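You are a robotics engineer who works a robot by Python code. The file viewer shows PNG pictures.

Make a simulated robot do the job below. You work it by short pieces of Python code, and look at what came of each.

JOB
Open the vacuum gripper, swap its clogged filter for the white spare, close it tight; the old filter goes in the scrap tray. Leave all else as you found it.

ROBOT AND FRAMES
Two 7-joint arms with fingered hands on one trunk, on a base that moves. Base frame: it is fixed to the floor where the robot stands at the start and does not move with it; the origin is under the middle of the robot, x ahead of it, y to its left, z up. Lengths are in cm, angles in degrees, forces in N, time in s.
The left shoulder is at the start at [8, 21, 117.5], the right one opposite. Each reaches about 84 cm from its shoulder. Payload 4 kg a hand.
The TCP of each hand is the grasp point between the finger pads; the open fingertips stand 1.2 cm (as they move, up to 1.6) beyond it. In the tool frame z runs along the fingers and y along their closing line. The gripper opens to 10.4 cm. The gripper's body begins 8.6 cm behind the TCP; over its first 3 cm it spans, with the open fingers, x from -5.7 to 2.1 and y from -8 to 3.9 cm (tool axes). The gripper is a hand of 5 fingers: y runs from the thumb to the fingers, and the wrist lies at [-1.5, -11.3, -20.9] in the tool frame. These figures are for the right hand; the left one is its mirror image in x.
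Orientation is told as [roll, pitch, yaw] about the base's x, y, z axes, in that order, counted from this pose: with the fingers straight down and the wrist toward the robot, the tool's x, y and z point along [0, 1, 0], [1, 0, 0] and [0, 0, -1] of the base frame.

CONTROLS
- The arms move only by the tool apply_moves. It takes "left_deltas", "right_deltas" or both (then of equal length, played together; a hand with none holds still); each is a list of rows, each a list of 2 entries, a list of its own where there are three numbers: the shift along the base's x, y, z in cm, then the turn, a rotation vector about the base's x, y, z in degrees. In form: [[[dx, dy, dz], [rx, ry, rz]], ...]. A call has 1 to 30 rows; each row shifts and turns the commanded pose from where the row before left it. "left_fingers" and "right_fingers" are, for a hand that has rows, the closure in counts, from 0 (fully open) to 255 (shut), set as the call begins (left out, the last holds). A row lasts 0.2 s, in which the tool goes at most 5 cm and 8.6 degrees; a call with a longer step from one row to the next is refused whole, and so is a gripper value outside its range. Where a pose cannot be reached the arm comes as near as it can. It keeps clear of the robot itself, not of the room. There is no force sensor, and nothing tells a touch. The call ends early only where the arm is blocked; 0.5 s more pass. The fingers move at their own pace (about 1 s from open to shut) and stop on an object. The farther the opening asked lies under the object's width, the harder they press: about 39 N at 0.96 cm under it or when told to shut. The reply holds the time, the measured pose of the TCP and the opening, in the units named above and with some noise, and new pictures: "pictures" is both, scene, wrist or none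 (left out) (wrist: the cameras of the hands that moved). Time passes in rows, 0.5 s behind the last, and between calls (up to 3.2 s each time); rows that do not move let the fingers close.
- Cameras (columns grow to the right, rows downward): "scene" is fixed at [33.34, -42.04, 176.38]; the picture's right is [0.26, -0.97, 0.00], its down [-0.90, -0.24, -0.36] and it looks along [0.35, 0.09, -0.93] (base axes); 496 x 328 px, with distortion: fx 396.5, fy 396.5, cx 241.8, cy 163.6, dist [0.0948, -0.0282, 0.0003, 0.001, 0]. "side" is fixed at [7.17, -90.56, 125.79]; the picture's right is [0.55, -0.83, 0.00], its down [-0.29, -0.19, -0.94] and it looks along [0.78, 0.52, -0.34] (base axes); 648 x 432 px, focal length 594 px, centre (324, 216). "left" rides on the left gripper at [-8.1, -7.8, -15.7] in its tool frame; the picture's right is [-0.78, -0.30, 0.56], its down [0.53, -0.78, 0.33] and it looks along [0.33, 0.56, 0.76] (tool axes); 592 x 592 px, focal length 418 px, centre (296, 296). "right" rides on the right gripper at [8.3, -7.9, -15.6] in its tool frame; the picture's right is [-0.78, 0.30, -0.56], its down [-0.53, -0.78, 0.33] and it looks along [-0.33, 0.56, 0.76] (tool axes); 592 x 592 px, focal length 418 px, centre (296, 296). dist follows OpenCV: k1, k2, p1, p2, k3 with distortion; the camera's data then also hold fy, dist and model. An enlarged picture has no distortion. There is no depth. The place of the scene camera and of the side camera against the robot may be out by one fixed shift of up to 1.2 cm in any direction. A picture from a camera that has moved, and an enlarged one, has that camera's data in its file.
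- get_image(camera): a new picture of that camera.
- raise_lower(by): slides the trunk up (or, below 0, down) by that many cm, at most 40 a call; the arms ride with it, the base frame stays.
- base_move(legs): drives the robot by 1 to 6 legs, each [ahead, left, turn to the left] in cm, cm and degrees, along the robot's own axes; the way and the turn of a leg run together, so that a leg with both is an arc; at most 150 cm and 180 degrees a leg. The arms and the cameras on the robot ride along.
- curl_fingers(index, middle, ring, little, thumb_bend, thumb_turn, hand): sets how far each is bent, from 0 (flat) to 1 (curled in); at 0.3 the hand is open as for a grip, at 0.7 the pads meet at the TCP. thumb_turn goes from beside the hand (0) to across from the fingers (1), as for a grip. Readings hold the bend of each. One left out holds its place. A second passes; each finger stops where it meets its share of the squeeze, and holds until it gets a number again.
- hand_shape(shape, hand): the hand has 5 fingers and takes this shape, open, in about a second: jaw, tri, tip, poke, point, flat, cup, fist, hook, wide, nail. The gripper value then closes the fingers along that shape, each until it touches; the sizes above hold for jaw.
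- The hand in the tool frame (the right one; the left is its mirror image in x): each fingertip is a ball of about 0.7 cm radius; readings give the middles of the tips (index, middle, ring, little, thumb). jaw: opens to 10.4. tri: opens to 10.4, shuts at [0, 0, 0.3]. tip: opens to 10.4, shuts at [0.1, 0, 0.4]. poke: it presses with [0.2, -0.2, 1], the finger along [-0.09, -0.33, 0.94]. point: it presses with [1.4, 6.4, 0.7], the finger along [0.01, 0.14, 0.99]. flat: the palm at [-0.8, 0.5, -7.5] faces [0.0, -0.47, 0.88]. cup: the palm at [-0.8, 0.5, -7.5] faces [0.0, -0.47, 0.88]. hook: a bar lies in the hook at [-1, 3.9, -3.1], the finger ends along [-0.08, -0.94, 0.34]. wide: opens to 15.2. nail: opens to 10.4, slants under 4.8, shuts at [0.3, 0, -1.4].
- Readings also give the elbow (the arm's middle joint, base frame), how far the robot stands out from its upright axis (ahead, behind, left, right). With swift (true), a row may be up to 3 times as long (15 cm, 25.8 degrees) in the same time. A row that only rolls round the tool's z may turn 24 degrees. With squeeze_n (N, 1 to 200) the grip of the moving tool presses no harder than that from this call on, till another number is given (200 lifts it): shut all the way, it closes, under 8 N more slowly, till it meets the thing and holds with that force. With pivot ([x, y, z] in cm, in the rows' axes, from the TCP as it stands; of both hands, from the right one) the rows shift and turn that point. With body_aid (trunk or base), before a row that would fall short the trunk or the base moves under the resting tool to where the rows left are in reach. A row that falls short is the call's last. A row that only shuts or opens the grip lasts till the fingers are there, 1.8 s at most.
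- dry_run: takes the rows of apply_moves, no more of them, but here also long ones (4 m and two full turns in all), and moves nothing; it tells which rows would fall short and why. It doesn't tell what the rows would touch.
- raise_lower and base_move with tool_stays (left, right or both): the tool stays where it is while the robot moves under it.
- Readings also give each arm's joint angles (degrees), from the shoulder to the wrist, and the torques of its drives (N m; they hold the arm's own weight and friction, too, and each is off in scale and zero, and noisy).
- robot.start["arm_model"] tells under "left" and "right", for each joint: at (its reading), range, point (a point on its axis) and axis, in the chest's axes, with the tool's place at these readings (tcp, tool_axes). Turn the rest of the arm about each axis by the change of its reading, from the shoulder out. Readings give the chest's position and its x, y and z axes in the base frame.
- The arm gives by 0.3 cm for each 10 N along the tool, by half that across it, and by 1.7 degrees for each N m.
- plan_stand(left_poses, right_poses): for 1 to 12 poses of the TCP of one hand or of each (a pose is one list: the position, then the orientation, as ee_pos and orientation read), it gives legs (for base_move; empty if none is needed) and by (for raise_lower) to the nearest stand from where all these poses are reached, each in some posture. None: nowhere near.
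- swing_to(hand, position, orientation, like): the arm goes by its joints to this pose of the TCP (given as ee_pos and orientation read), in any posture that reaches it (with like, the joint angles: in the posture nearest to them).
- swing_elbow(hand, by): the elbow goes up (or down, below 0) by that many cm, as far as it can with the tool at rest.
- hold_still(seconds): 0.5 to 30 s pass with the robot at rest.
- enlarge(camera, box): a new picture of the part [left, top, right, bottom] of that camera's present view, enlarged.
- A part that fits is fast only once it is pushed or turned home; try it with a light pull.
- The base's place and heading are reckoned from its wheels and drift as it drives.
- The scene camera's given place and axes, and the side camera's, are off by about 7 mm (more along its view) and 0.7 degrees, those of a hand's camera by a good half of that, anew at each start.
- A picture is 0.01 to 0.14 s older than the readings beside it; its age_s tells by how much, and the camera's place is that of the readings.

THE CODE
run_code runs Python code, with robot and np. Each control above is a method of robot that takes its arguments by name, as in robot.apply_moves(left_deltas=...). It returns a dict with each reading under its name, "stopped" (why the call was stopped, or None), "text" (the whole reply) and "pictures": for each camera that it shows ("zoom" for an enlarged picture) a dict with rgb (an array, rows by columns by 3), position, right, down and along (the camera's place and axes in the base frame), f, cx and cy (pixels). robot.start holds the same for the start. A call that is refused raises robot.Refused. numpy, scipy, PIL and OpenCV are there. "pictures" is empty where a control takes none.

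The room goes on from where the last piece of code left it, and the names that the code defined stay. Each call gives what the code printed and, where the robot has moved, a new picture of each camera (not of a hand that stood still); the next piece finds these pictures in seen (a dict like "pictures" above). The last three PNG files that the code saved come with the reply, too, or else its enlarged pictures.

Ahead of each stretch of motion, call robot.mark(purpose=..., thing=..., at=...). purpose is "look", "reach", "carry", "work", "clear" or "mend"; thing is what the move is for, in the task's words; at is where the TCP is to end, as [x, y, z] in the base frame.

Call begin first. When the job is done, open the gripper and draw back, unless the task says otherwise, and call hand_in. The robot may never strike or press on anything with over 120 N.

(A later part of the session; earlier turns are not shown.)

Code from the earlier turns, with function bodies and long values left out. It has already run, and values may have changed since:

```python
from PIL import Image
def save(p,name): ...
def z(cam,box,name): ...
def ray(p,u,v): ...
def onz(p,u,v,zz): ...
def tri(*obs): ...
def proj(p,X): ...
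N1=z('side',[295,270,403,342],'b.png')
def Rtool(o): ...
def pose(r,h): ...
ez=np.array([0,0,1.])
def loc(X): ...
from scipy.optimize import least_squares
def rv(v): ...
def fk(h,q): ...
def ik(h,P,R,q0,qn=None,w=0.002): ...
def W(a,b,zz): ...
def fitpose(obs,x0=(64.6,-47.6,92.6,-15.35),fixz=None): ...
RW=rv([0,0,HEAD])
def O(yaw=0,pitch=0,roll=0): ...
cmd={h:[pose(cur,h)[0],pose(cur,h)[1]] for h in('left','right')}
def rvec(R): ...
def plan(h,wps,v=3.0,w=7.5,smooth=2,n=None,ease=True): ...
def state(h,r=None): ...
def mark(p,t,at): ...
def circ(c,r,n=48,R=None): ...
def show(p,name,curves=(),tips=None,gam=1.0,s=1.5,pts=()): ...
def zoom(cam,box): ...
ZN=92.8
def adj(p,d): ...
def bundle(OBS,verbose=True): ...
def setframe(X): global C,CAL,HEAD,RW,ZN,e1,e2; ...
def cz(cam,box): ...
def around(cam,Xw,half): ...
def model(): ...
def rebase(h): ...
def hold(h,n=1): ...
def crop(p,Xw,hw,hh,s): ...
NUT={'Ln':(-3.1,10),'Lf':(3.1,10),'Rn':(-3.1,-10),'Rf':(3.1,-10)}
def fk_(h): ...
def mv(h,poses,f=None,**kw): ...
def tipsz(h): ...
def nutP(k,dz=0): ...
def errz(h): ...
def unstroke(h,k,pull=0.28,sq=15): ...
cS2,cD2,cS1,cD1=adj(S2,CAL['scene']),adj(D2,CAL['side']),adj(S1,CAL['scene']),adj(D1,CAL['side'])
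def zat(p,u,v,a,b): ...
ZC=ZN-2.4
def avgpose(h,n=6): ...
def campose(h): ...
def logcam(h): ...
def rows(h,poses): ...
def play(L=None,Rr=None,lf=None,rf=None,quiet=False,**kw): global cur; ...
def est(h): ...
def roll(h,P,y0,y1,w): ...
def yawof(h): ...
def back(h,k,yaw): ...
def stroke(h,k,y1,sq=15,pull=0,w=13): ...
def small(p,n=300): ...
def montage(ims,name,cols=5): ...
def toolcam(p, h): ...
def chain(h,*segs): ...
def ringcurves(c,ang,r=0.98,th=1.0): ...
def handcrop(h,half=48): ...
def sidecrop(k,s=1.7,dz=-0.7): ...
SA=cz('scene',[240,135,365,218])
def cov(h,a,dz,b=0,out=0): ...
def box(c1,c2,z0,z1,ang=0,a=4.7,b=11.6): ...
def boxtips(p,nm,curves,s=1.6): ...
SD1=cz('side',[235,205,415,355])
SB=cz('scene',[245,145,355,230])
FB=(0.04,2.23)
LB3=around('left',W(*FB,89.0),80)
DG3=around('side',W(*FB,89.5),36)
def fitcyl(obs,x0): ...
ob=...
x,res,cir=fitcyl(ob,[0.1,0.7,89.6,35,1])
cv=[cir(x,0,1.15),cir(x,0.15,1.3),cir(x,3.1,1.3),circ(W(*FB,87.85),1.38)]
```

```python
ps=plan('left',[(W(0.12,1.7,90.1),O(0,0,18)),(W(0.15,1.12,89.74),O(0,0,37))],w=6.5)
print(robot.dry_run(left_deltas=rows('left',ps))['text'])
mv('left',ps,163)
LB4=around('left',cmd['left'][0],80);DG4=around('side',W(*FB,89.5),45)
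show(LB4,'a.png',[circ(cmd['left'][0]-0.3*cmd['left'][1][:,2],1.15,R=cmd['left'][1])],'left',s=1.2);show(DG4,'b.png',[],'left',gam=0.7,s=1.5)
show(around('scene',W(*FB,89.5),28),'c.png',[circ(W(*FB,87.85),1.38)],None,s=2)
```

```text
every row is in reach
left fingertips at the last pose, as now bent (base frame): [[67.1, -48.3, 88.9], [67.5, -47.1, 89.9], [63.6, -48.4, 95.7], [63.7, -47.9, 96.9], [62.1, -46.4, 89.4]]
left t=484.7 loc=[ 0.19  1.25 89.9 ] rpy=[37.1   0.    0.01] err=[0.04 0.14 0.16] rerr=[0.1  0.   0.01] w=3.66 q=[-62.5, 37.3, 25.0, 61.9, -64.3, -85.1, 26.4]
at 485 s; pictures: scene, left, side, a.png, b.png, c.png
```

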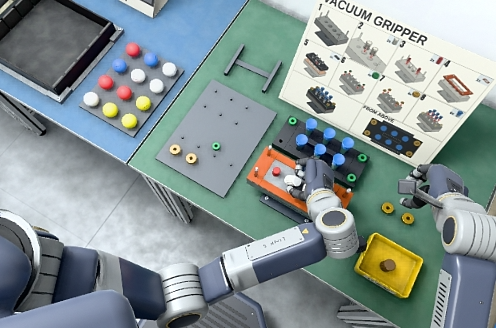

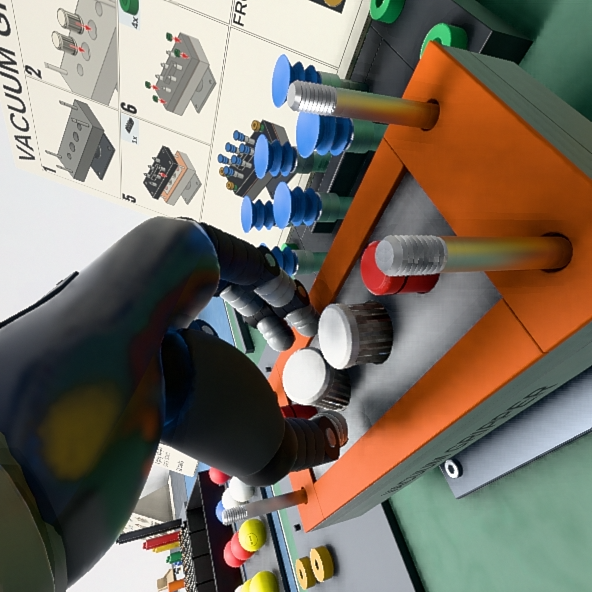

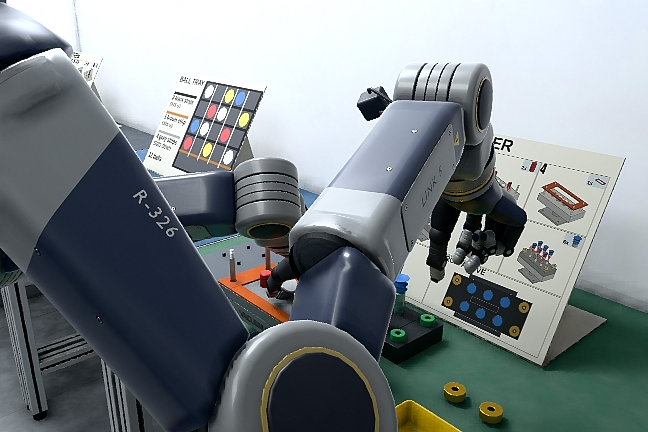

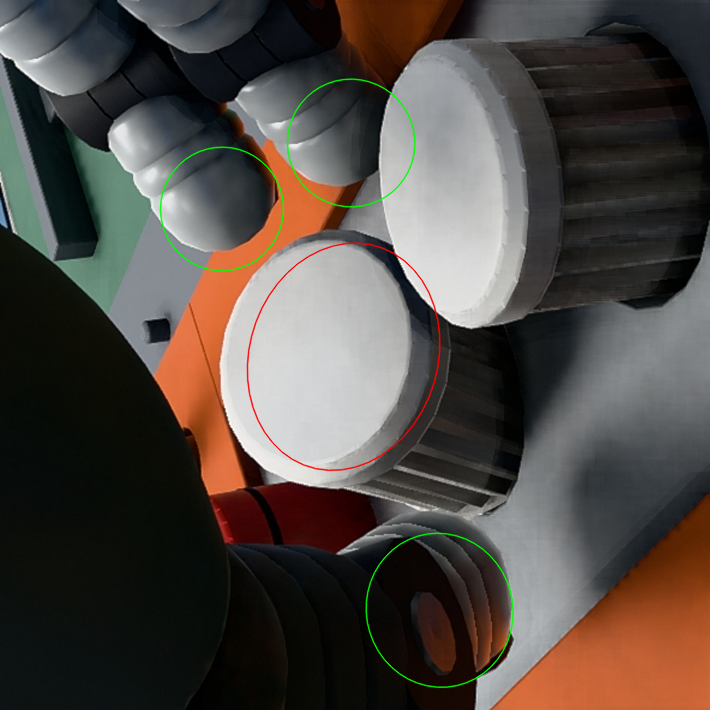

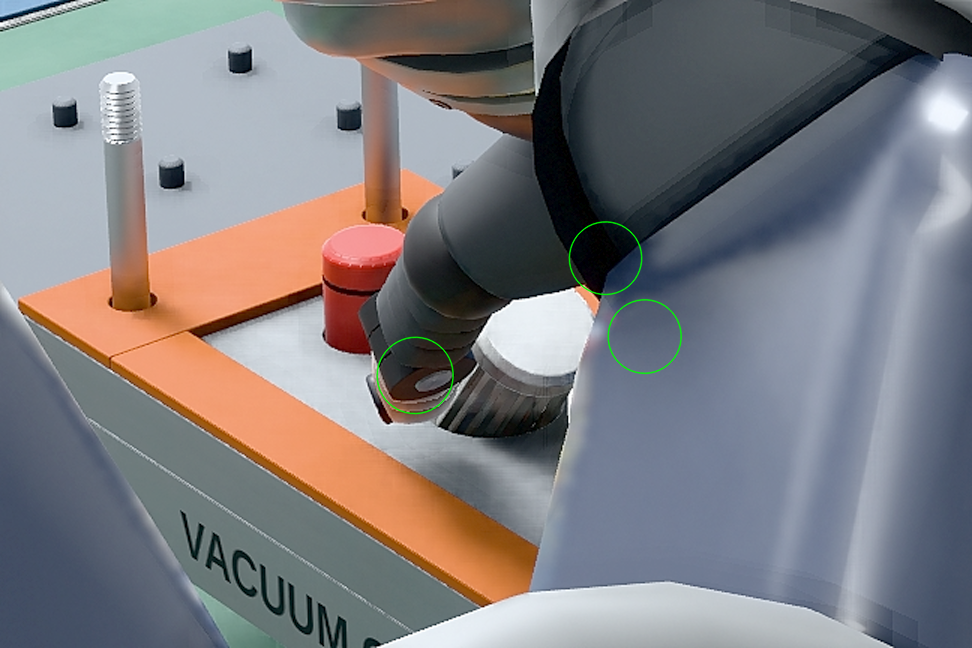

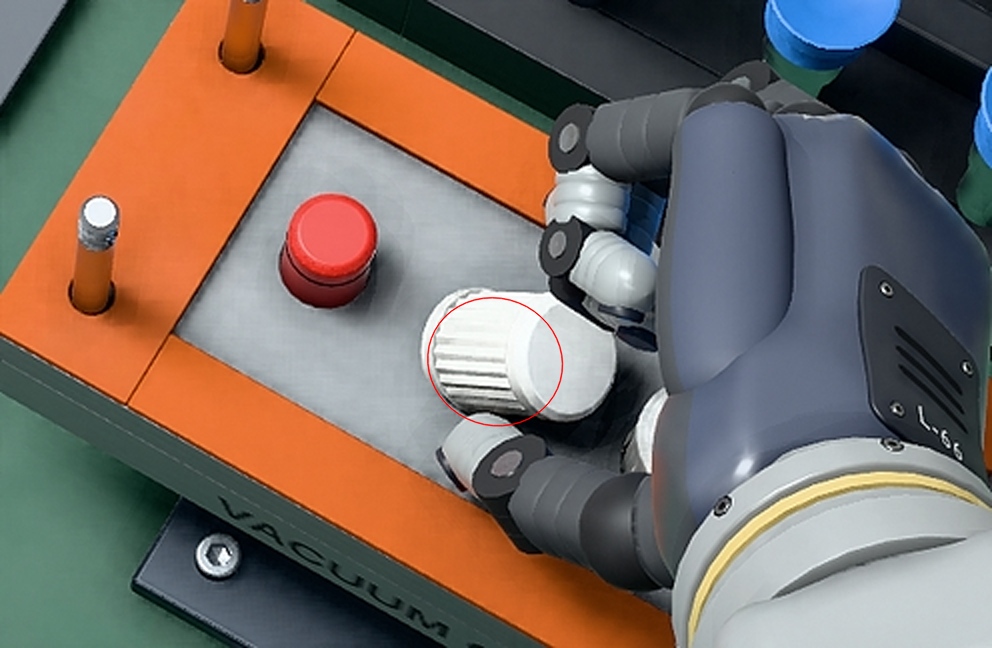

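```python
mv('left',hold('left'),255,squeeze_n=6);print(tipsz('left'))
m=[small(handcrop('left',70),450)]
p0=cmd['left'][0].copy()
mv('left',chain('left',([(p0+2.4*ez,None)],dict(v=0.8)),([(W(*FB,92.6),O(-25,0,8)),(W(*FB,91.7),O(-38))],dict(w=7))));logcam('left');print(tipsz('left'))
m.append(small(handcrop('left',70),450))
LB5=around('left',W(*FB,89.5),80);DG5=around('side',W(*FB,89.5),36);SG5=around('scene',W(*FB,89.5),28)
show(LB5,'a.png',[circ(W(*FB,87.85),1.38)],None,s=1.6);show(DG5,'b.png',[circ(W(*FB,87.85),1.38)],None,gam=0.7,s=1.5);show(SG5,'c.png',[circ(W(*FB,87.85),1.38)],None,s=2)
```

```text
left t=486.0 loc=[ 0.38  1.2  89.75] rpy=[37.    0.1   0.01] err=[0.23 0.09 0.01] rerr=[-0.    0.1   0.01] w=1.95 q=[-62.5, 37.2, 25.0, 61.9, -64.1, -85.1, 26.4]
[-0.88  1.56  0.33  0.97  1.39  0.38 -0.04 -2.04  0.29]
left t=489.5 loc=[ 0.15  2.39 91.59] rpy=[ -0.1    0.2  -37.99] err=[ 0.11  0.17 -0.11] rerr=[0.04 0.22 0.01] w=1.73 q=[-51.8, 26.2, 39.8, 92.0, 0.5, -79.3, -28.6]
[-0.88  1.56  0.33  0.91  1.52  0.4   0.02 -1.85  0.28]
at 489 s; pictures: scene, left, side, a.png, b.png, c.png
```

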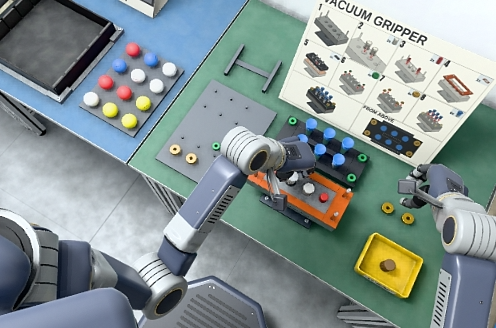

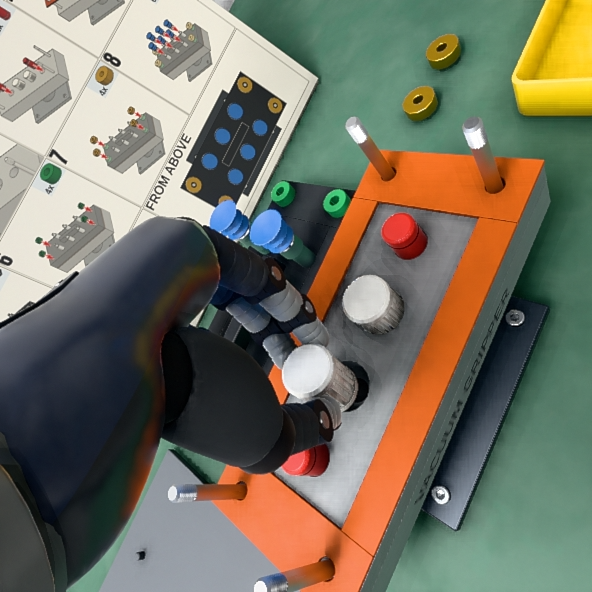

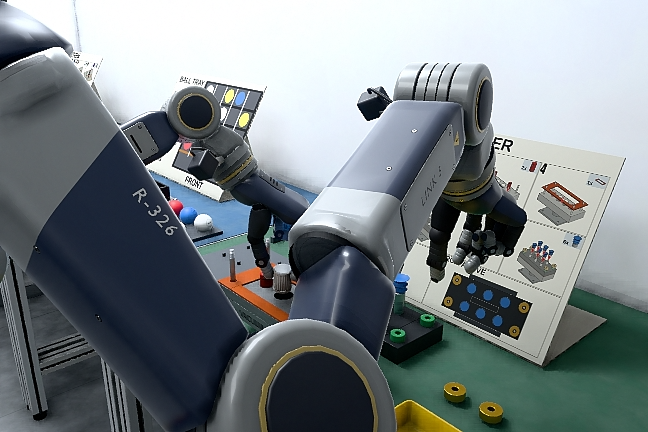

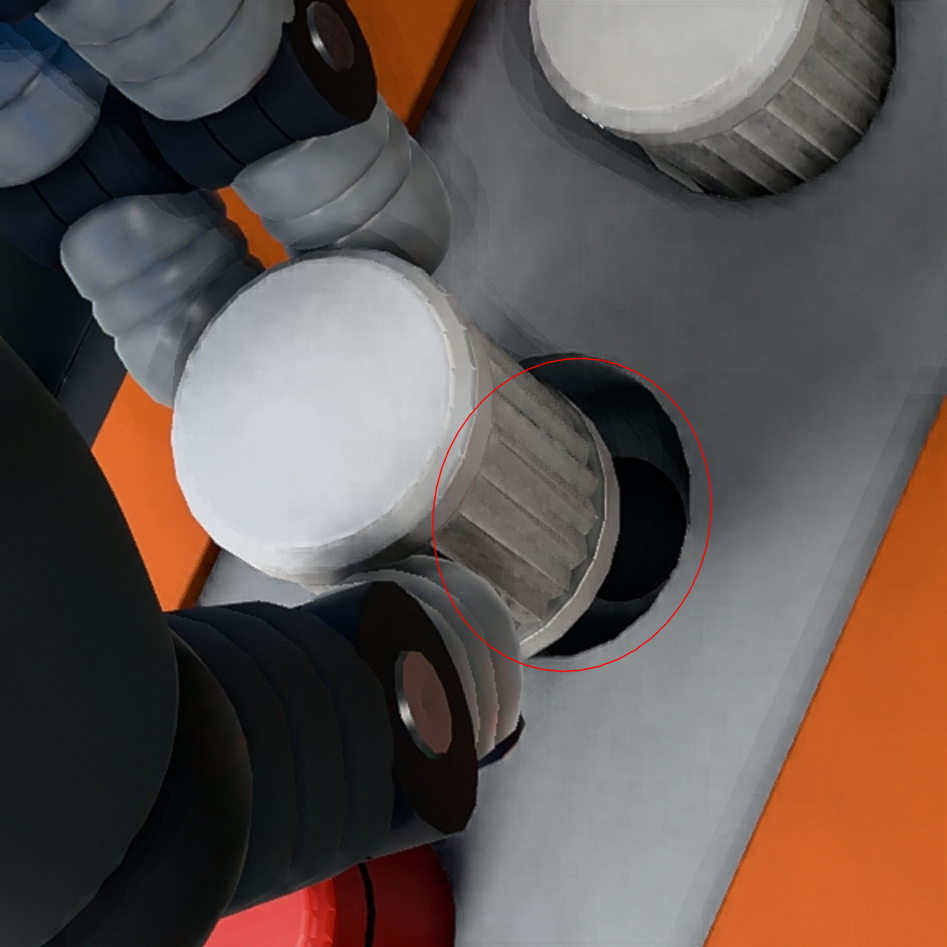

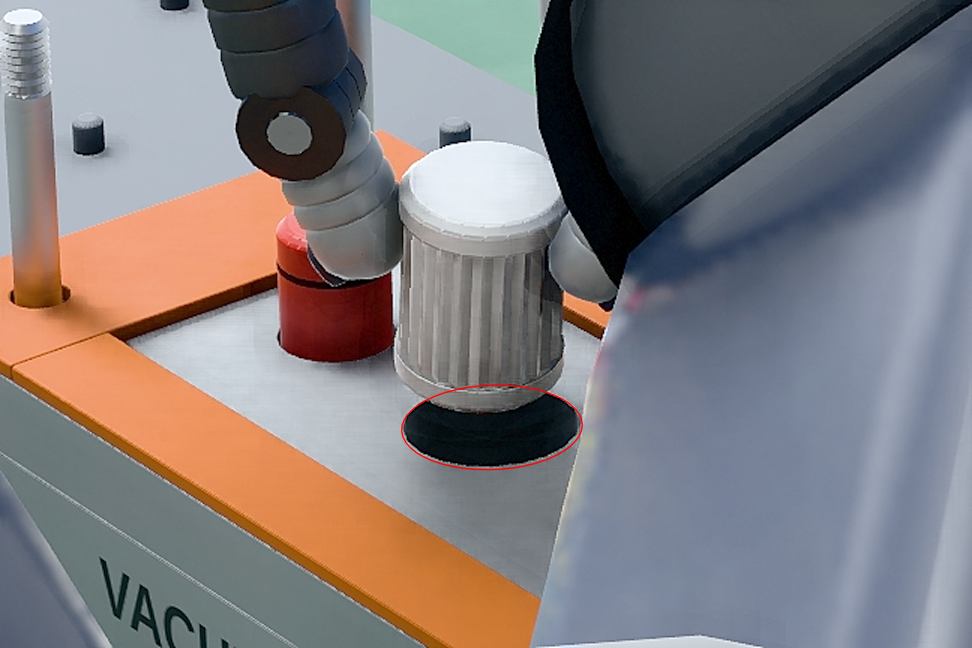

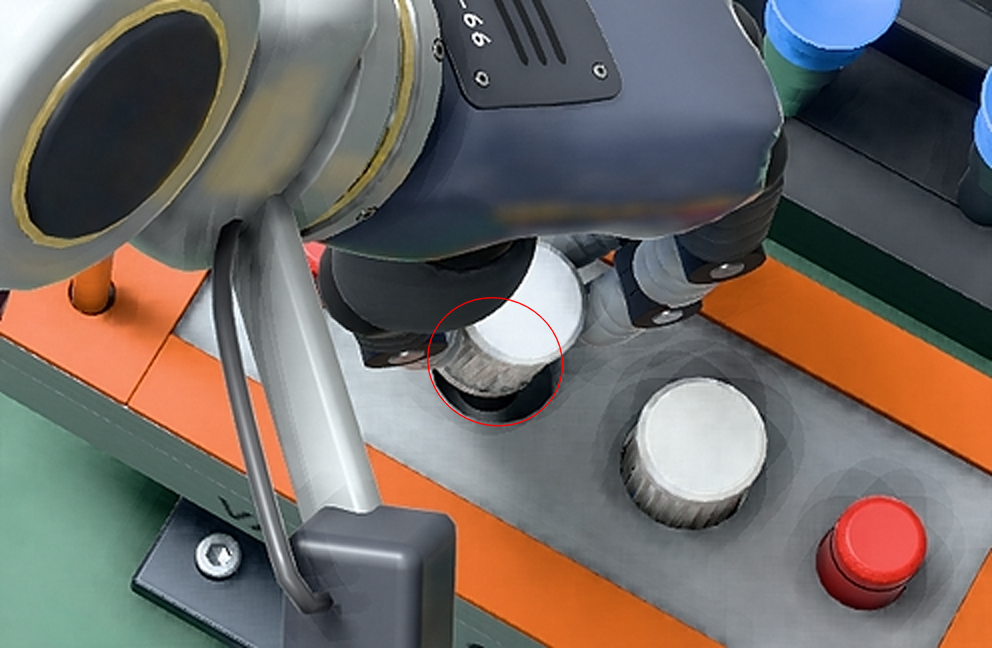

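```python
def cres(p,s,curve,pts,shift=(0,0)):
    c=proj(p,curve)+shift;o=[]
    for u,v in pts:
        q=(np.array([u,v])+0.5)/s-0.5;D=np.linalg.norm(c-q,axis=1);i=D.argmin();n=len(c)-1;t=c[(i+1)%n]-c[(i-1)%n];t/=np.linalg.norm(t)
        o.append(t[0]*(q-c[i])[1]-t[1]*(q-c[i])[0])
    return np.array(o)
SBe=around('scene',W(*FB,89.5),28)
def fb(x):
    c=circ(W(x[0],x[1],87.85),x[2],n=360)
    return np.r_[cres(SB,2.2,c,[(424,303),(520,305),(472,258),(472,349),(438,270),(506,338)]),cres(DG5,1.5,c,[(403,428),(490,465),(440,459),(550,452)]),
       cres(LB5,1.6,c,[(690,500),(575,352),(560,657),(650,392),(655,605)],x[3:5])/3]
s=least_squares(fb,[0.04,2.23,1.38,0,0]);print(s.x,s.fun);BO=s.x
def ff(x):
    Rr=RW@rv([x[3],0,0])@rv([0,x[4],0]);ci=lambda d,r: circ(W(*x[:3])+d*Rr[:,2],r,n=360,R=Rr);H=x[5];r=x[6]
    return np.r_[cres(LB5,1.6,ci(H,r-0.15),[(449,400),(400,505),(300,548),(410,283)],BO[3:5])/3,cres(LB5,1.6,ci(H-0.15,r),[(172,440),(340,249),(200,345)],BO[3:5])/3,
      cres(LB5,1.6,ci(0.12,r),[(620,500),(600,435),(600,585),(560,635),(525,657)],BO[3:5])/3,
      cres(DG5,1.5,ci(H,r-0.15),[(490,141),(485,226)]),cres(DG5,1.5,ci(H-0.15,r),[(399,200)]),cres(DG5,1.5,ci(0.12,r),[(394,362),(564,362),(480,408)]),
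      cres(SG5,2,ci(H-0.15,r),[(584,300)]),cres(SG5,2,ci(H,r-0.15),[(520,358)]),cres(SG5,2,ci(0.12,r),[(490,399),(445,378)])]
s=least_squares(ff,[0,2.4,88.7,3,0,3.3,1.28]);print(s.x,s.fun);FF=s.x
print('foot - bore',FF[:2]-BO[:2])
```

```text
[ 0.07  2.28  1.34 -6.34 -7.44] [-0.68  1.22 -0.03  0.48 -0.66  1.41  0.51 -0.81 -0.5  -1.25 -0.19  0.43  0.05 -0.21  0.37]
[ 0.13  2.64 88.72  8.14 -2.63  3.32  1.3 ] [-1.17 -0.46 -0.57 -0.17  0.66 -0.31 -0.2  -0.25 -0.5  -0.31 -0.18 -0.17  0.18  0.49  0.62  0.09  0.    0.15 -0.24  0.82  1.54 -0.43]
foot - bore [0.06 0.36]
at 489 s; pictures: 610_zoom.png
```

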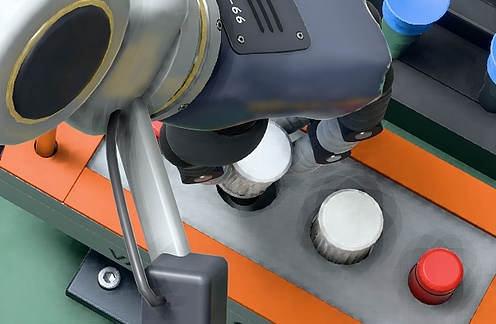

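```python
ref=dict(P=cmd['left'][0].copy(),R=cmd['left'][1].copy(),F=W(*FF[:3]),RF=RW@rv([FF[3],0,0])@rv([0,FF[4],0]))
def footpose(da,db,zf,t1,t2=0):
    Rn=RW@rv([t1,0,0])@rv([0,t2,0]);dR=Rn@ref['RF'].T
    return (W(BO[0]+da,BO[1]+db,zf)+dR@(ref['P']-ref['F']),dR@ref['R'])
mark('mend','white spare filter into the bore',W(*FB,89.4))
mv('left',[footpose(0,0.22,88.4,8),footpose(0,0.15,88.1,8),footpose(0,0.12,87.95,8),footpose(0,0.0,87.85,8),footpose(0,-0.06,87.72,7.5)])
def fcurves(x,H=3.32):
    Rr=RW@rv([x[3],0,0])@rv([0,x[4],0]);return [circ(W(*x[:3])+d*Rr[:,2],r,R=Rr) for d,r in((H,1.15),(0.12,1.3))]
cv=fcurves([BO[0],BO[1]-0.06,87.72,7.5,0])
LB6=around('left',W(*FB,89.0),70);DG6=around('side',W(*FB,89.0),36);SG6=around('scene',W(*FB,89.5),28)
show(LB6,'a.png',[],None,s=1.4);show(DG6,'b.png',cv,None,gam=0.7,s=1.5);show(SG6,'c.png',cv,None,s=2)
```

```text
left t=490.9 loc=[ 0.25  2.05 90.78] rpy=[ -2.3    1.7  -37.69] err=[0.13 0.21 0.07] rerr=[-0.13  0.14 -0.01] w=1.73 q=[-51.0, 27.3, 39.9, 89.2, 0.7, -79.7, -28.0]
at 491 s; pictures: scene, left, side, a.png, b.png, c.png
```

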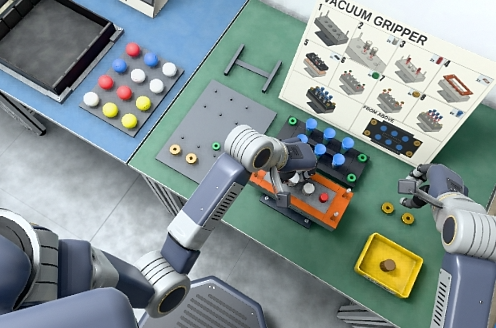

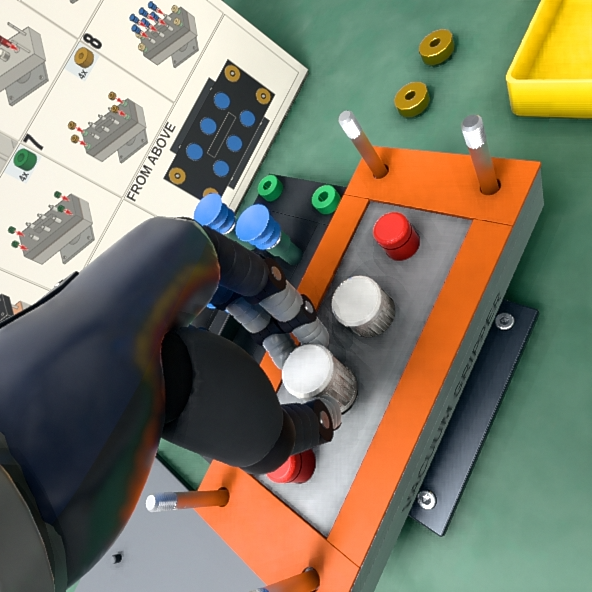

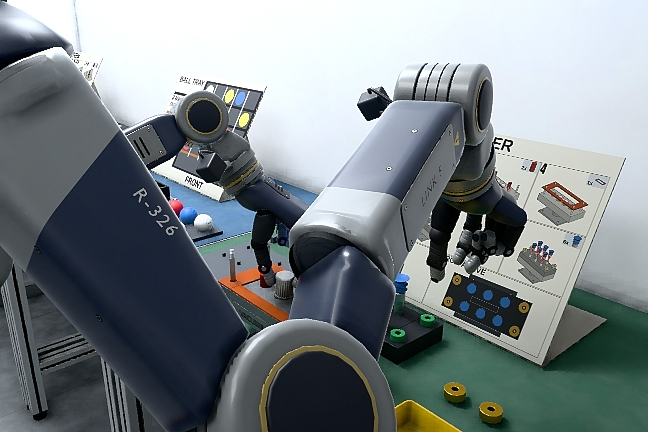

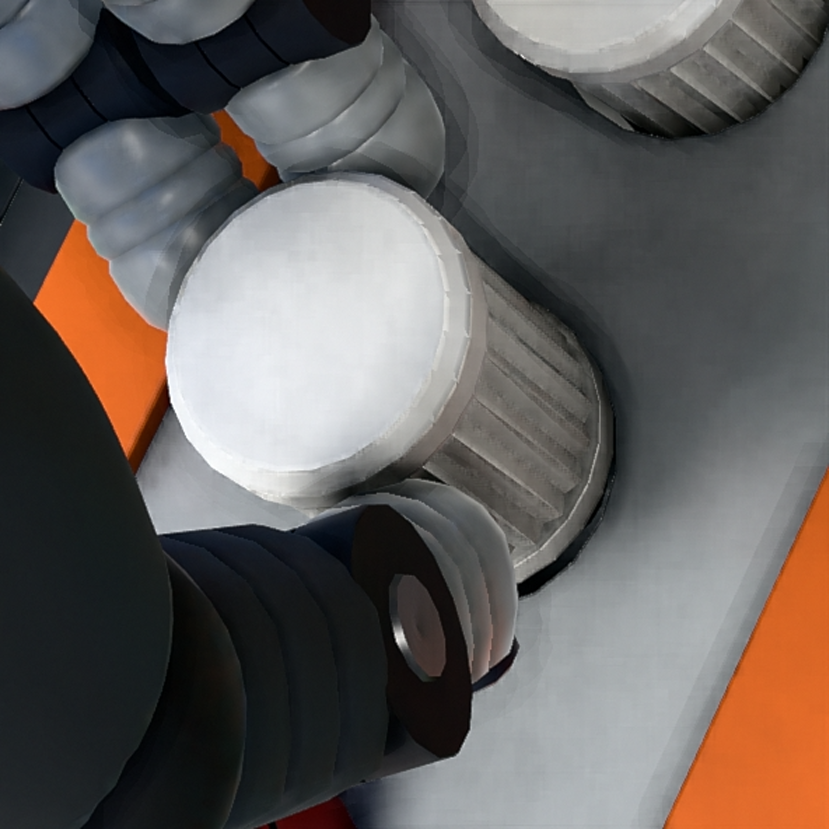

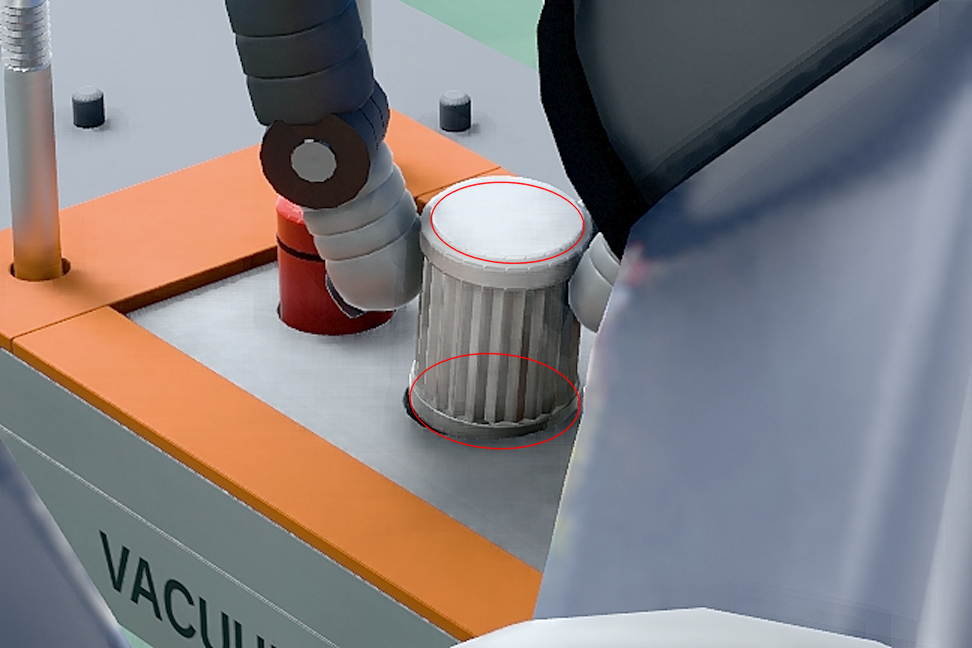

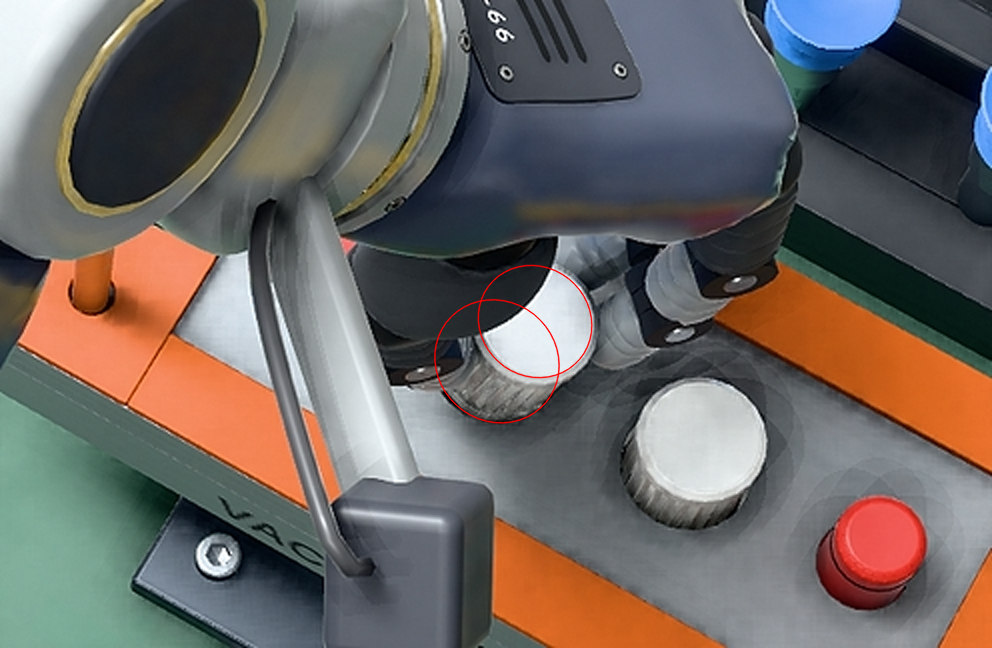

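```python
mv('left',[footpose(-0.03,-0.06,87.6,6.5),footpose(-0.04,-0.04,87.45,4.5),footpose(-0.04,-0.02,87.3,2.5),footpose(-0.04,0,87.1,1)]);print(tipsz('left'))
cv=fcurves([BO[0],BO[1],87.1,1,0])
LB6=around('left',W(*FB,89.0),70);DG6=around('side',W(*FB,89.0),36)
show(LB6,'a.png',[],None,s=1.2);show(DG6,'b.png',cv,None,gam=0.7,s=1.5)
```

```text
left t=492.2 loc=[ 0.32  2.43 89.97] rpy=[ -7.2   -2.1  -37.59] err=[ 0.23  0.19 -0.14] rerr=[0.16 0.14 0.05] w=1.73 q=[-49.7, 24.6, 42.8, 89.5, 9.3, -77.4, -30.6]
[-0.88  1.56  0.33  0.86  1.42  0.43 -0.01 -1.84  0.23]
at 492 s; pictures: scene, left, side, a.png, b.png
```

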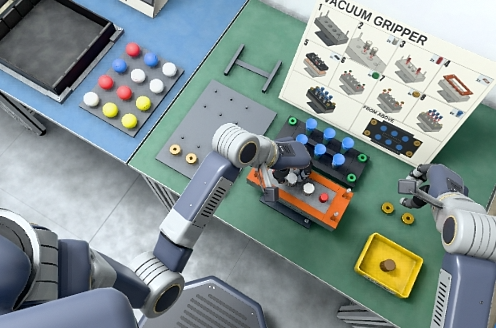

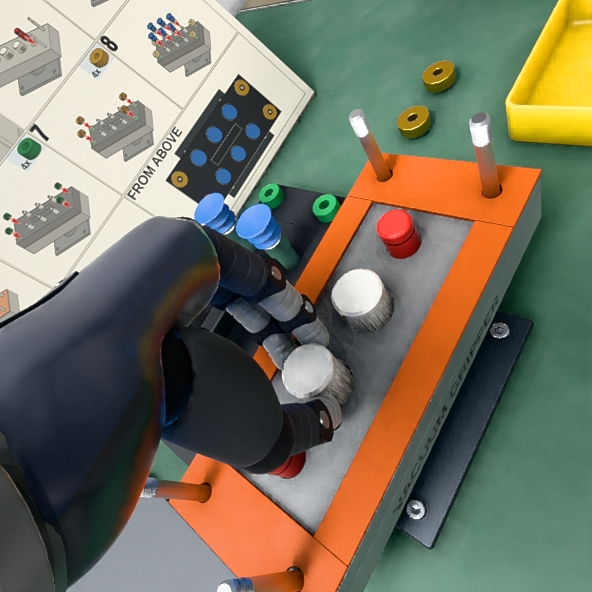

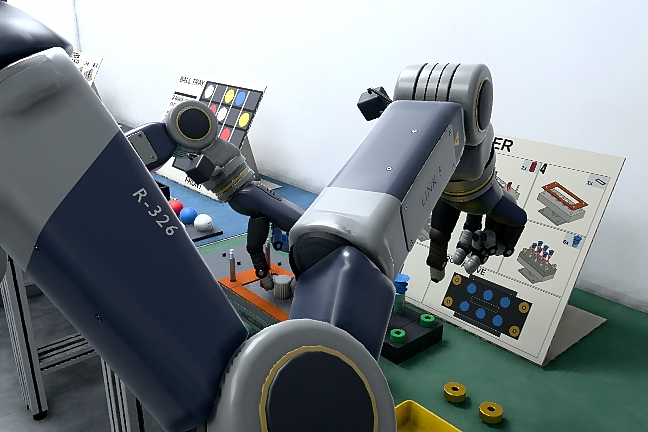

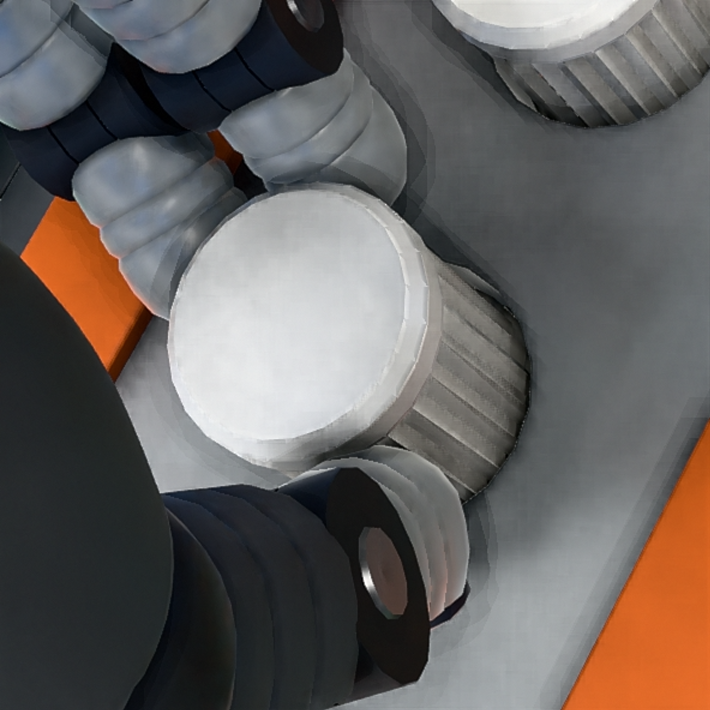

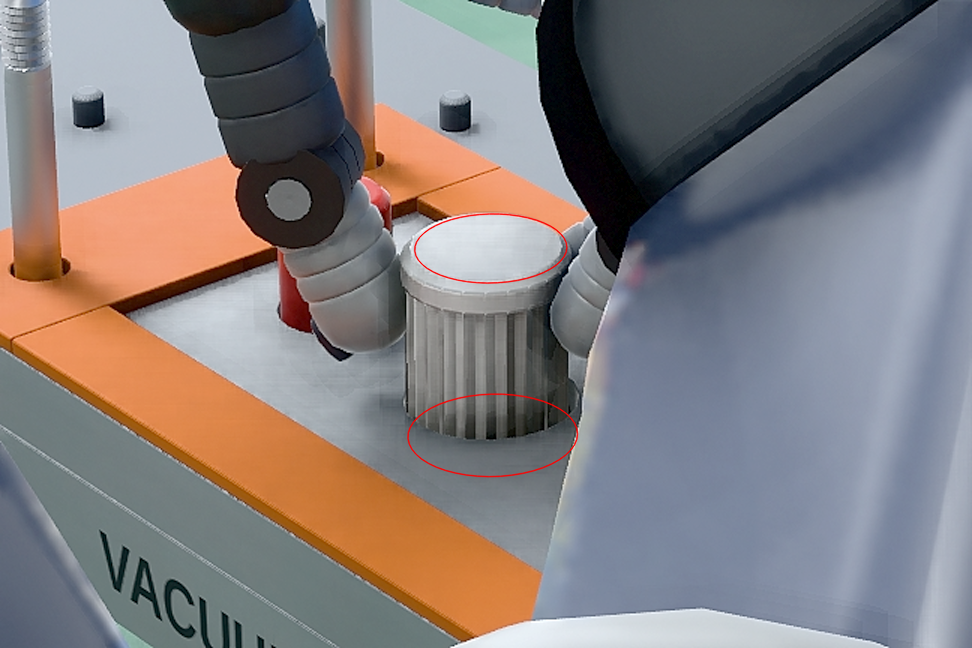

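```python
mv('left',[footpose(0,0,86.85,0.5),footpose(0,0,86.6,0.5),footpose(0,0,86.42,0.5)]);print(tipsz('left'))
mark('clear','white spare filter',W(9,17,98))
mv('left',hold('left'),172)
p0=cmd['left'][0].copy()
mv('left',plan('left',[(p0+7*ez,None),(W(7,18,98.5),O(0,0,-12))],v=3.0))
cv=[circ(W(0.06,b_,89.78),1.15) for b_ in(-2.17,2.27)]
show(around('left',W(0,0,89.0),70),'a.png',[],None,s=1.2);show(around('side',W(*FB,89.0),36),'b.png',cv,None,gam=0.7,s=1.5)
show(cz('scene',[245,115,385,235]),'c.png',cv,None,s=2.2)
```

```text
left t=493.0 loc=[ 0.21  2.33 89.34] rpy=[ -7.4   -2.5  -37.69] err=[ 0.08  0.07 -0.09] rerr=[ 0.26 -0.07 -0.05] w=1.73 q=[-49.7, 24.0, 43.0, 88.7, 10.3, -75.9, -31.0]
[-0.88  1.56  0.33  0.86  1.42  0.43 -0.01 -1.84  0.23]
left t=494.5 loc=[ 0.2   2.47 89.36] rpy=[ -7.3   -2.5  -37.69] err=[ 0.07  0.21 -0.07] rerr=[ 0.34 -0.13 -0.05] w=3.62 q=[-49.7, 23.9, 43.0, 88.7, 10.3, -75.9, -31.0]
left t=497.1 loc=[ 6.95 18.32 98.38] rpy=[-12.2    0.3   -0.09] err=[-0.05  0.32 -0.12] rerr=[-0.2   0.3  -0.09] w=3.52 q=[-34.0, 38.5, 48.1, 94.2, -8.1, -86.8, -14.5]
at 497 s; pictures: scene, left, side, a.png, b.png, c.png
```

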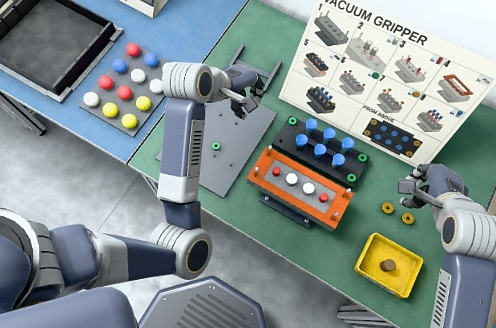

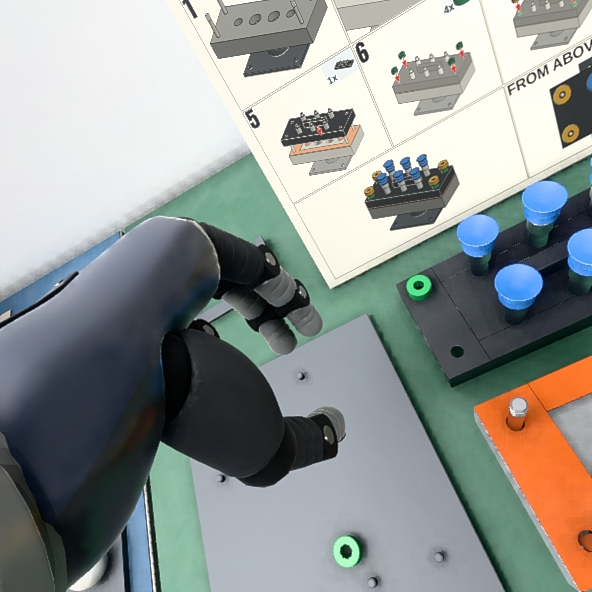

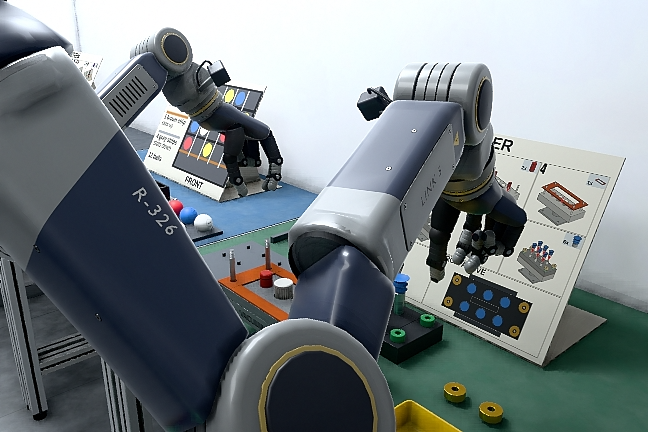

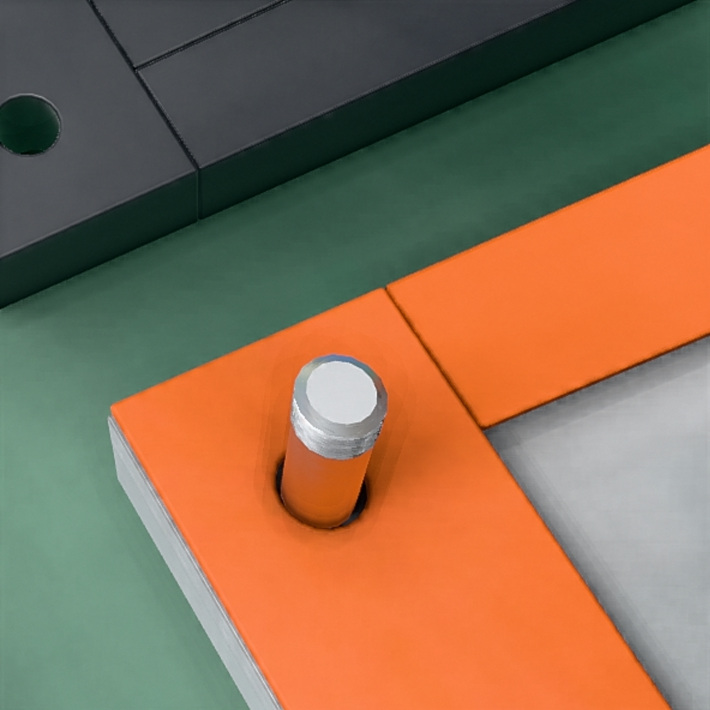

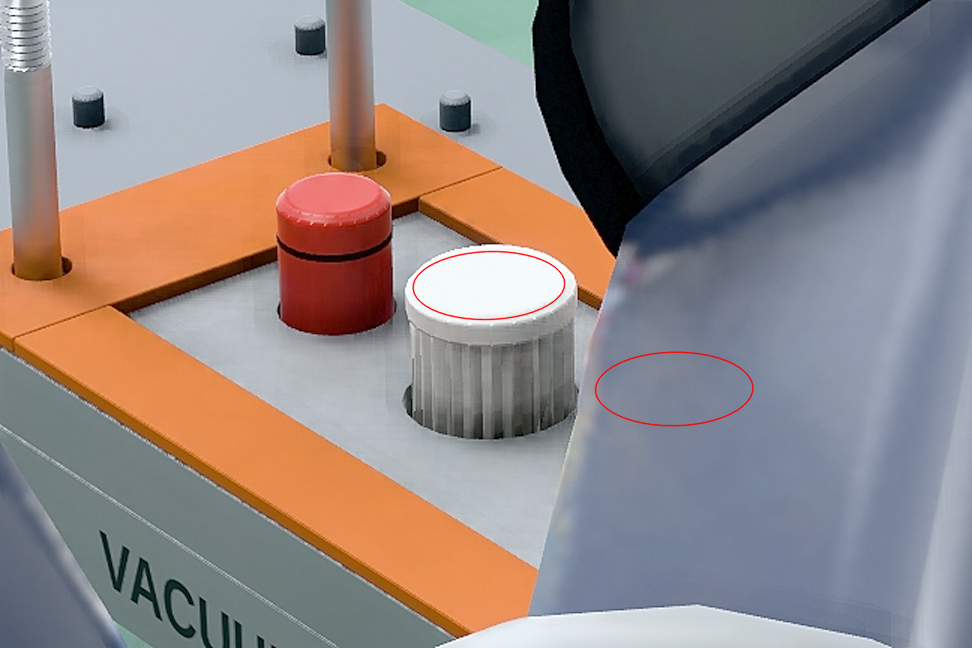

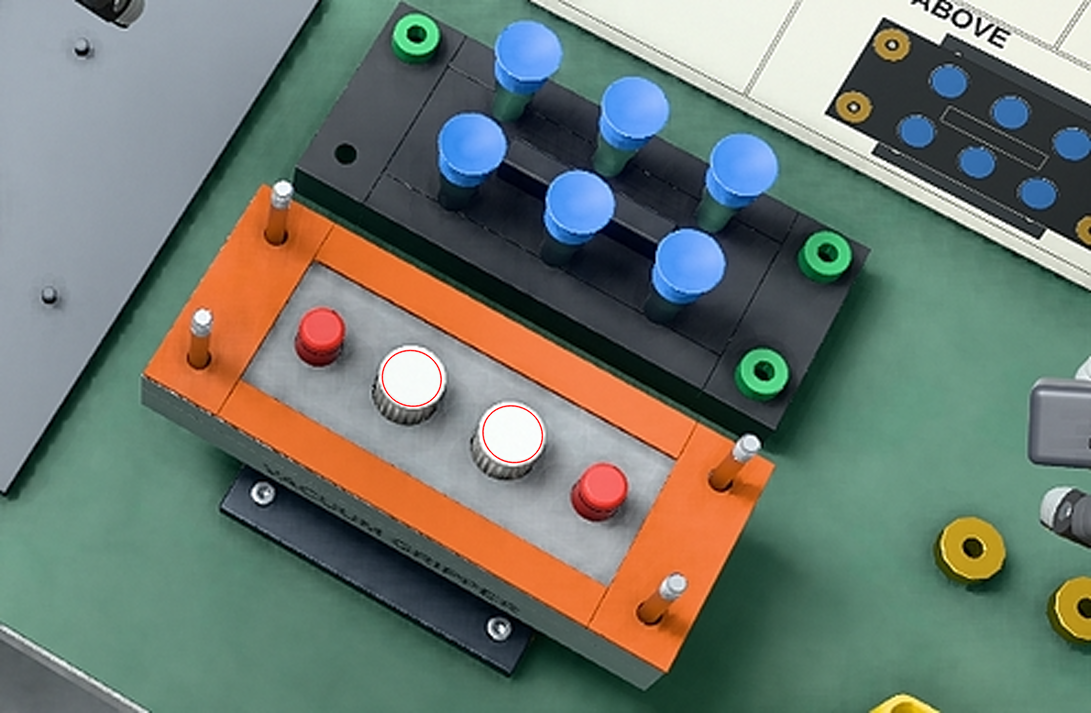

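```python
from scipy.ndimage import map_coordinates, gaussian_filter
def edgefit_pts(p,curve,rng=5,step=1,chan=None):
    # for each model point: offset (px) along the normal to the strongest colour edge
    im=p.setdefault('_f',gaussian_filter(np.asarray(p['rgb'],float)**0.6,(0.8,0.8,0)))
    c=proj(p,curve);t=np.gradient(c,axis=0);t/=np.linalg.norm(t,axis=1)[:,None]+1e-9;n=np.stack([t[:,1],-t[:,0]],1)
    s=np.arange(-rng,rng+0.01,0.25);Q=c[:,None]+s[None,:,None]*n[:,None]
    V=np.stack([map_coordinates(im[...,k],[Q[...,1],Q[...,0]],order=1,mode='nearest') for k in range(3)],-1)
    G=np.linalg.norm(np.gradient(V,axis=1),axis=2);i=G.argmax(1);g=G.max(1)
    w=np.clip(G-0.7*g[:,None],0,None)*(np.abs(s[None]-s[i][:,None])<1.6);off=(w*s).sum(1)/(w.sum(1)+1e-9)
    H,Wd=im.shape[:2];ok=(c[:,0]>rng)&(c[:,0]<Wd-rng)&(c[:,1]>rng)&(c[:,1]<H-rng)&(i>1)&(i<len(s)-2)&(g>0.08)
    return c+off[:,None]*n,n,ok,g
def fitcircle(p,c0,r0,it=3,rng=6,fixr=False):
    x=np.r_[loc(c0)[:2],r0];zz=c0[2]
    for k in range(it):
        q,n,ok,g=edgefit_pts(p,circ(W(x[0],x[1],zz),x[2],n=73),rng if k==0 else 3)
        f=lambda y:((proj(p,circ(W(y[0],y[1],zz),r0 if fixr else y[2],n=73))-q)*n).sum(1)[ok]
        s=least_squares(f,x,loss='cauchy',f_scale=0.5);x=s.x
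    return x,np.median(np.abs(s.fun))
CUPS=[(a_,b_) for a_ in(-2.5,2.5) for b_ in(5,0,-5)]
for nm,p in(('S1',cS1),('SA',SA),('D1',cD1)):
    print(nm);print(np.array([np.r_[fitcircle(p,W(*c_,ZN+3.27),1.42)[0]-[*c_,0]] for c_ in CUPS]).T)
SE=cz('scene',[270,105,372,205])
print('table');print(np.array([np.r_[fitcircle(SE,W(c_[0]+13.35,c_[1],ZN+3.27-8.2),1.42,rng=8)[0]-[*c_,0]] for c_ in CUPS]).T)
for a_,b_ in NUT.values(): print(fitcircle(SE,W(a_+13.35,b_,ZC-8.2+(0 if (a_,b_)==NUT['Ln'] else 1)),0.48,rng=5)[0]-[a_,b_,0])
cN1=adj(N1,CAL['side']);show(cN1,'a.png',box(0,0,88.05,ZC),None,gam=0.6,s=2)
show(SE,'b.png',box(13.35,0,88.05-8.2,ZC-8.2)+[circ(W(a_+13.35,b_,ZN+3.27-8.2),1.42) for a_,b_ in CUPS],None,gam=0.7,s=2.4)
DN=around('side',W(*FB,89.0),36)
Image.fromarray(np.hstack([crop(p,W(*FB,89),45*p['f']/1800,45*p['f']/1800,5*1800/p['f'])[:440,:440] for p in(SD1,DN)])).save('c.png')
```

```text
S1
[[0.05 0.05 0.04 0.06 0.05 0.04]
 [0.05 0.05 0.04 0.05 0.04 0.03]
 [1.4  1.4  1.4  1.4  1.4  1.4 ]]
SA
[[-0.01  0.    0.01 -0.    0.01  0.02]
 [ 0.04  0.03  0.02  0.06  0.05  0.04]
 [ 1.4   1.4   1.4   1.4   1.4   1.4 ]]
D1
[[0.03 0.02 0.03 0.03 0.03 0.03]
 [0.06 0.06 0.05 0.06 0.05 0.04]
 [1.41 1.4  1.4  1.41 1.4  1.4 ]]
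table
[[13.36 13.33 13.3  13.36 13.33 13.29]
 [ 0.03  0.03  0.03 -0.   -0.   -0.01]
 [ 1.41  1.41  1.4   1.39  1.4   1.4 ]]
[13.39  0.03  0.48]
[13.44 -0.    0.43]
[13.26  0.04  0.44]
[13.3  -0.    0.44]
at 497 s; pictures: a.png, b.png, c.png
```

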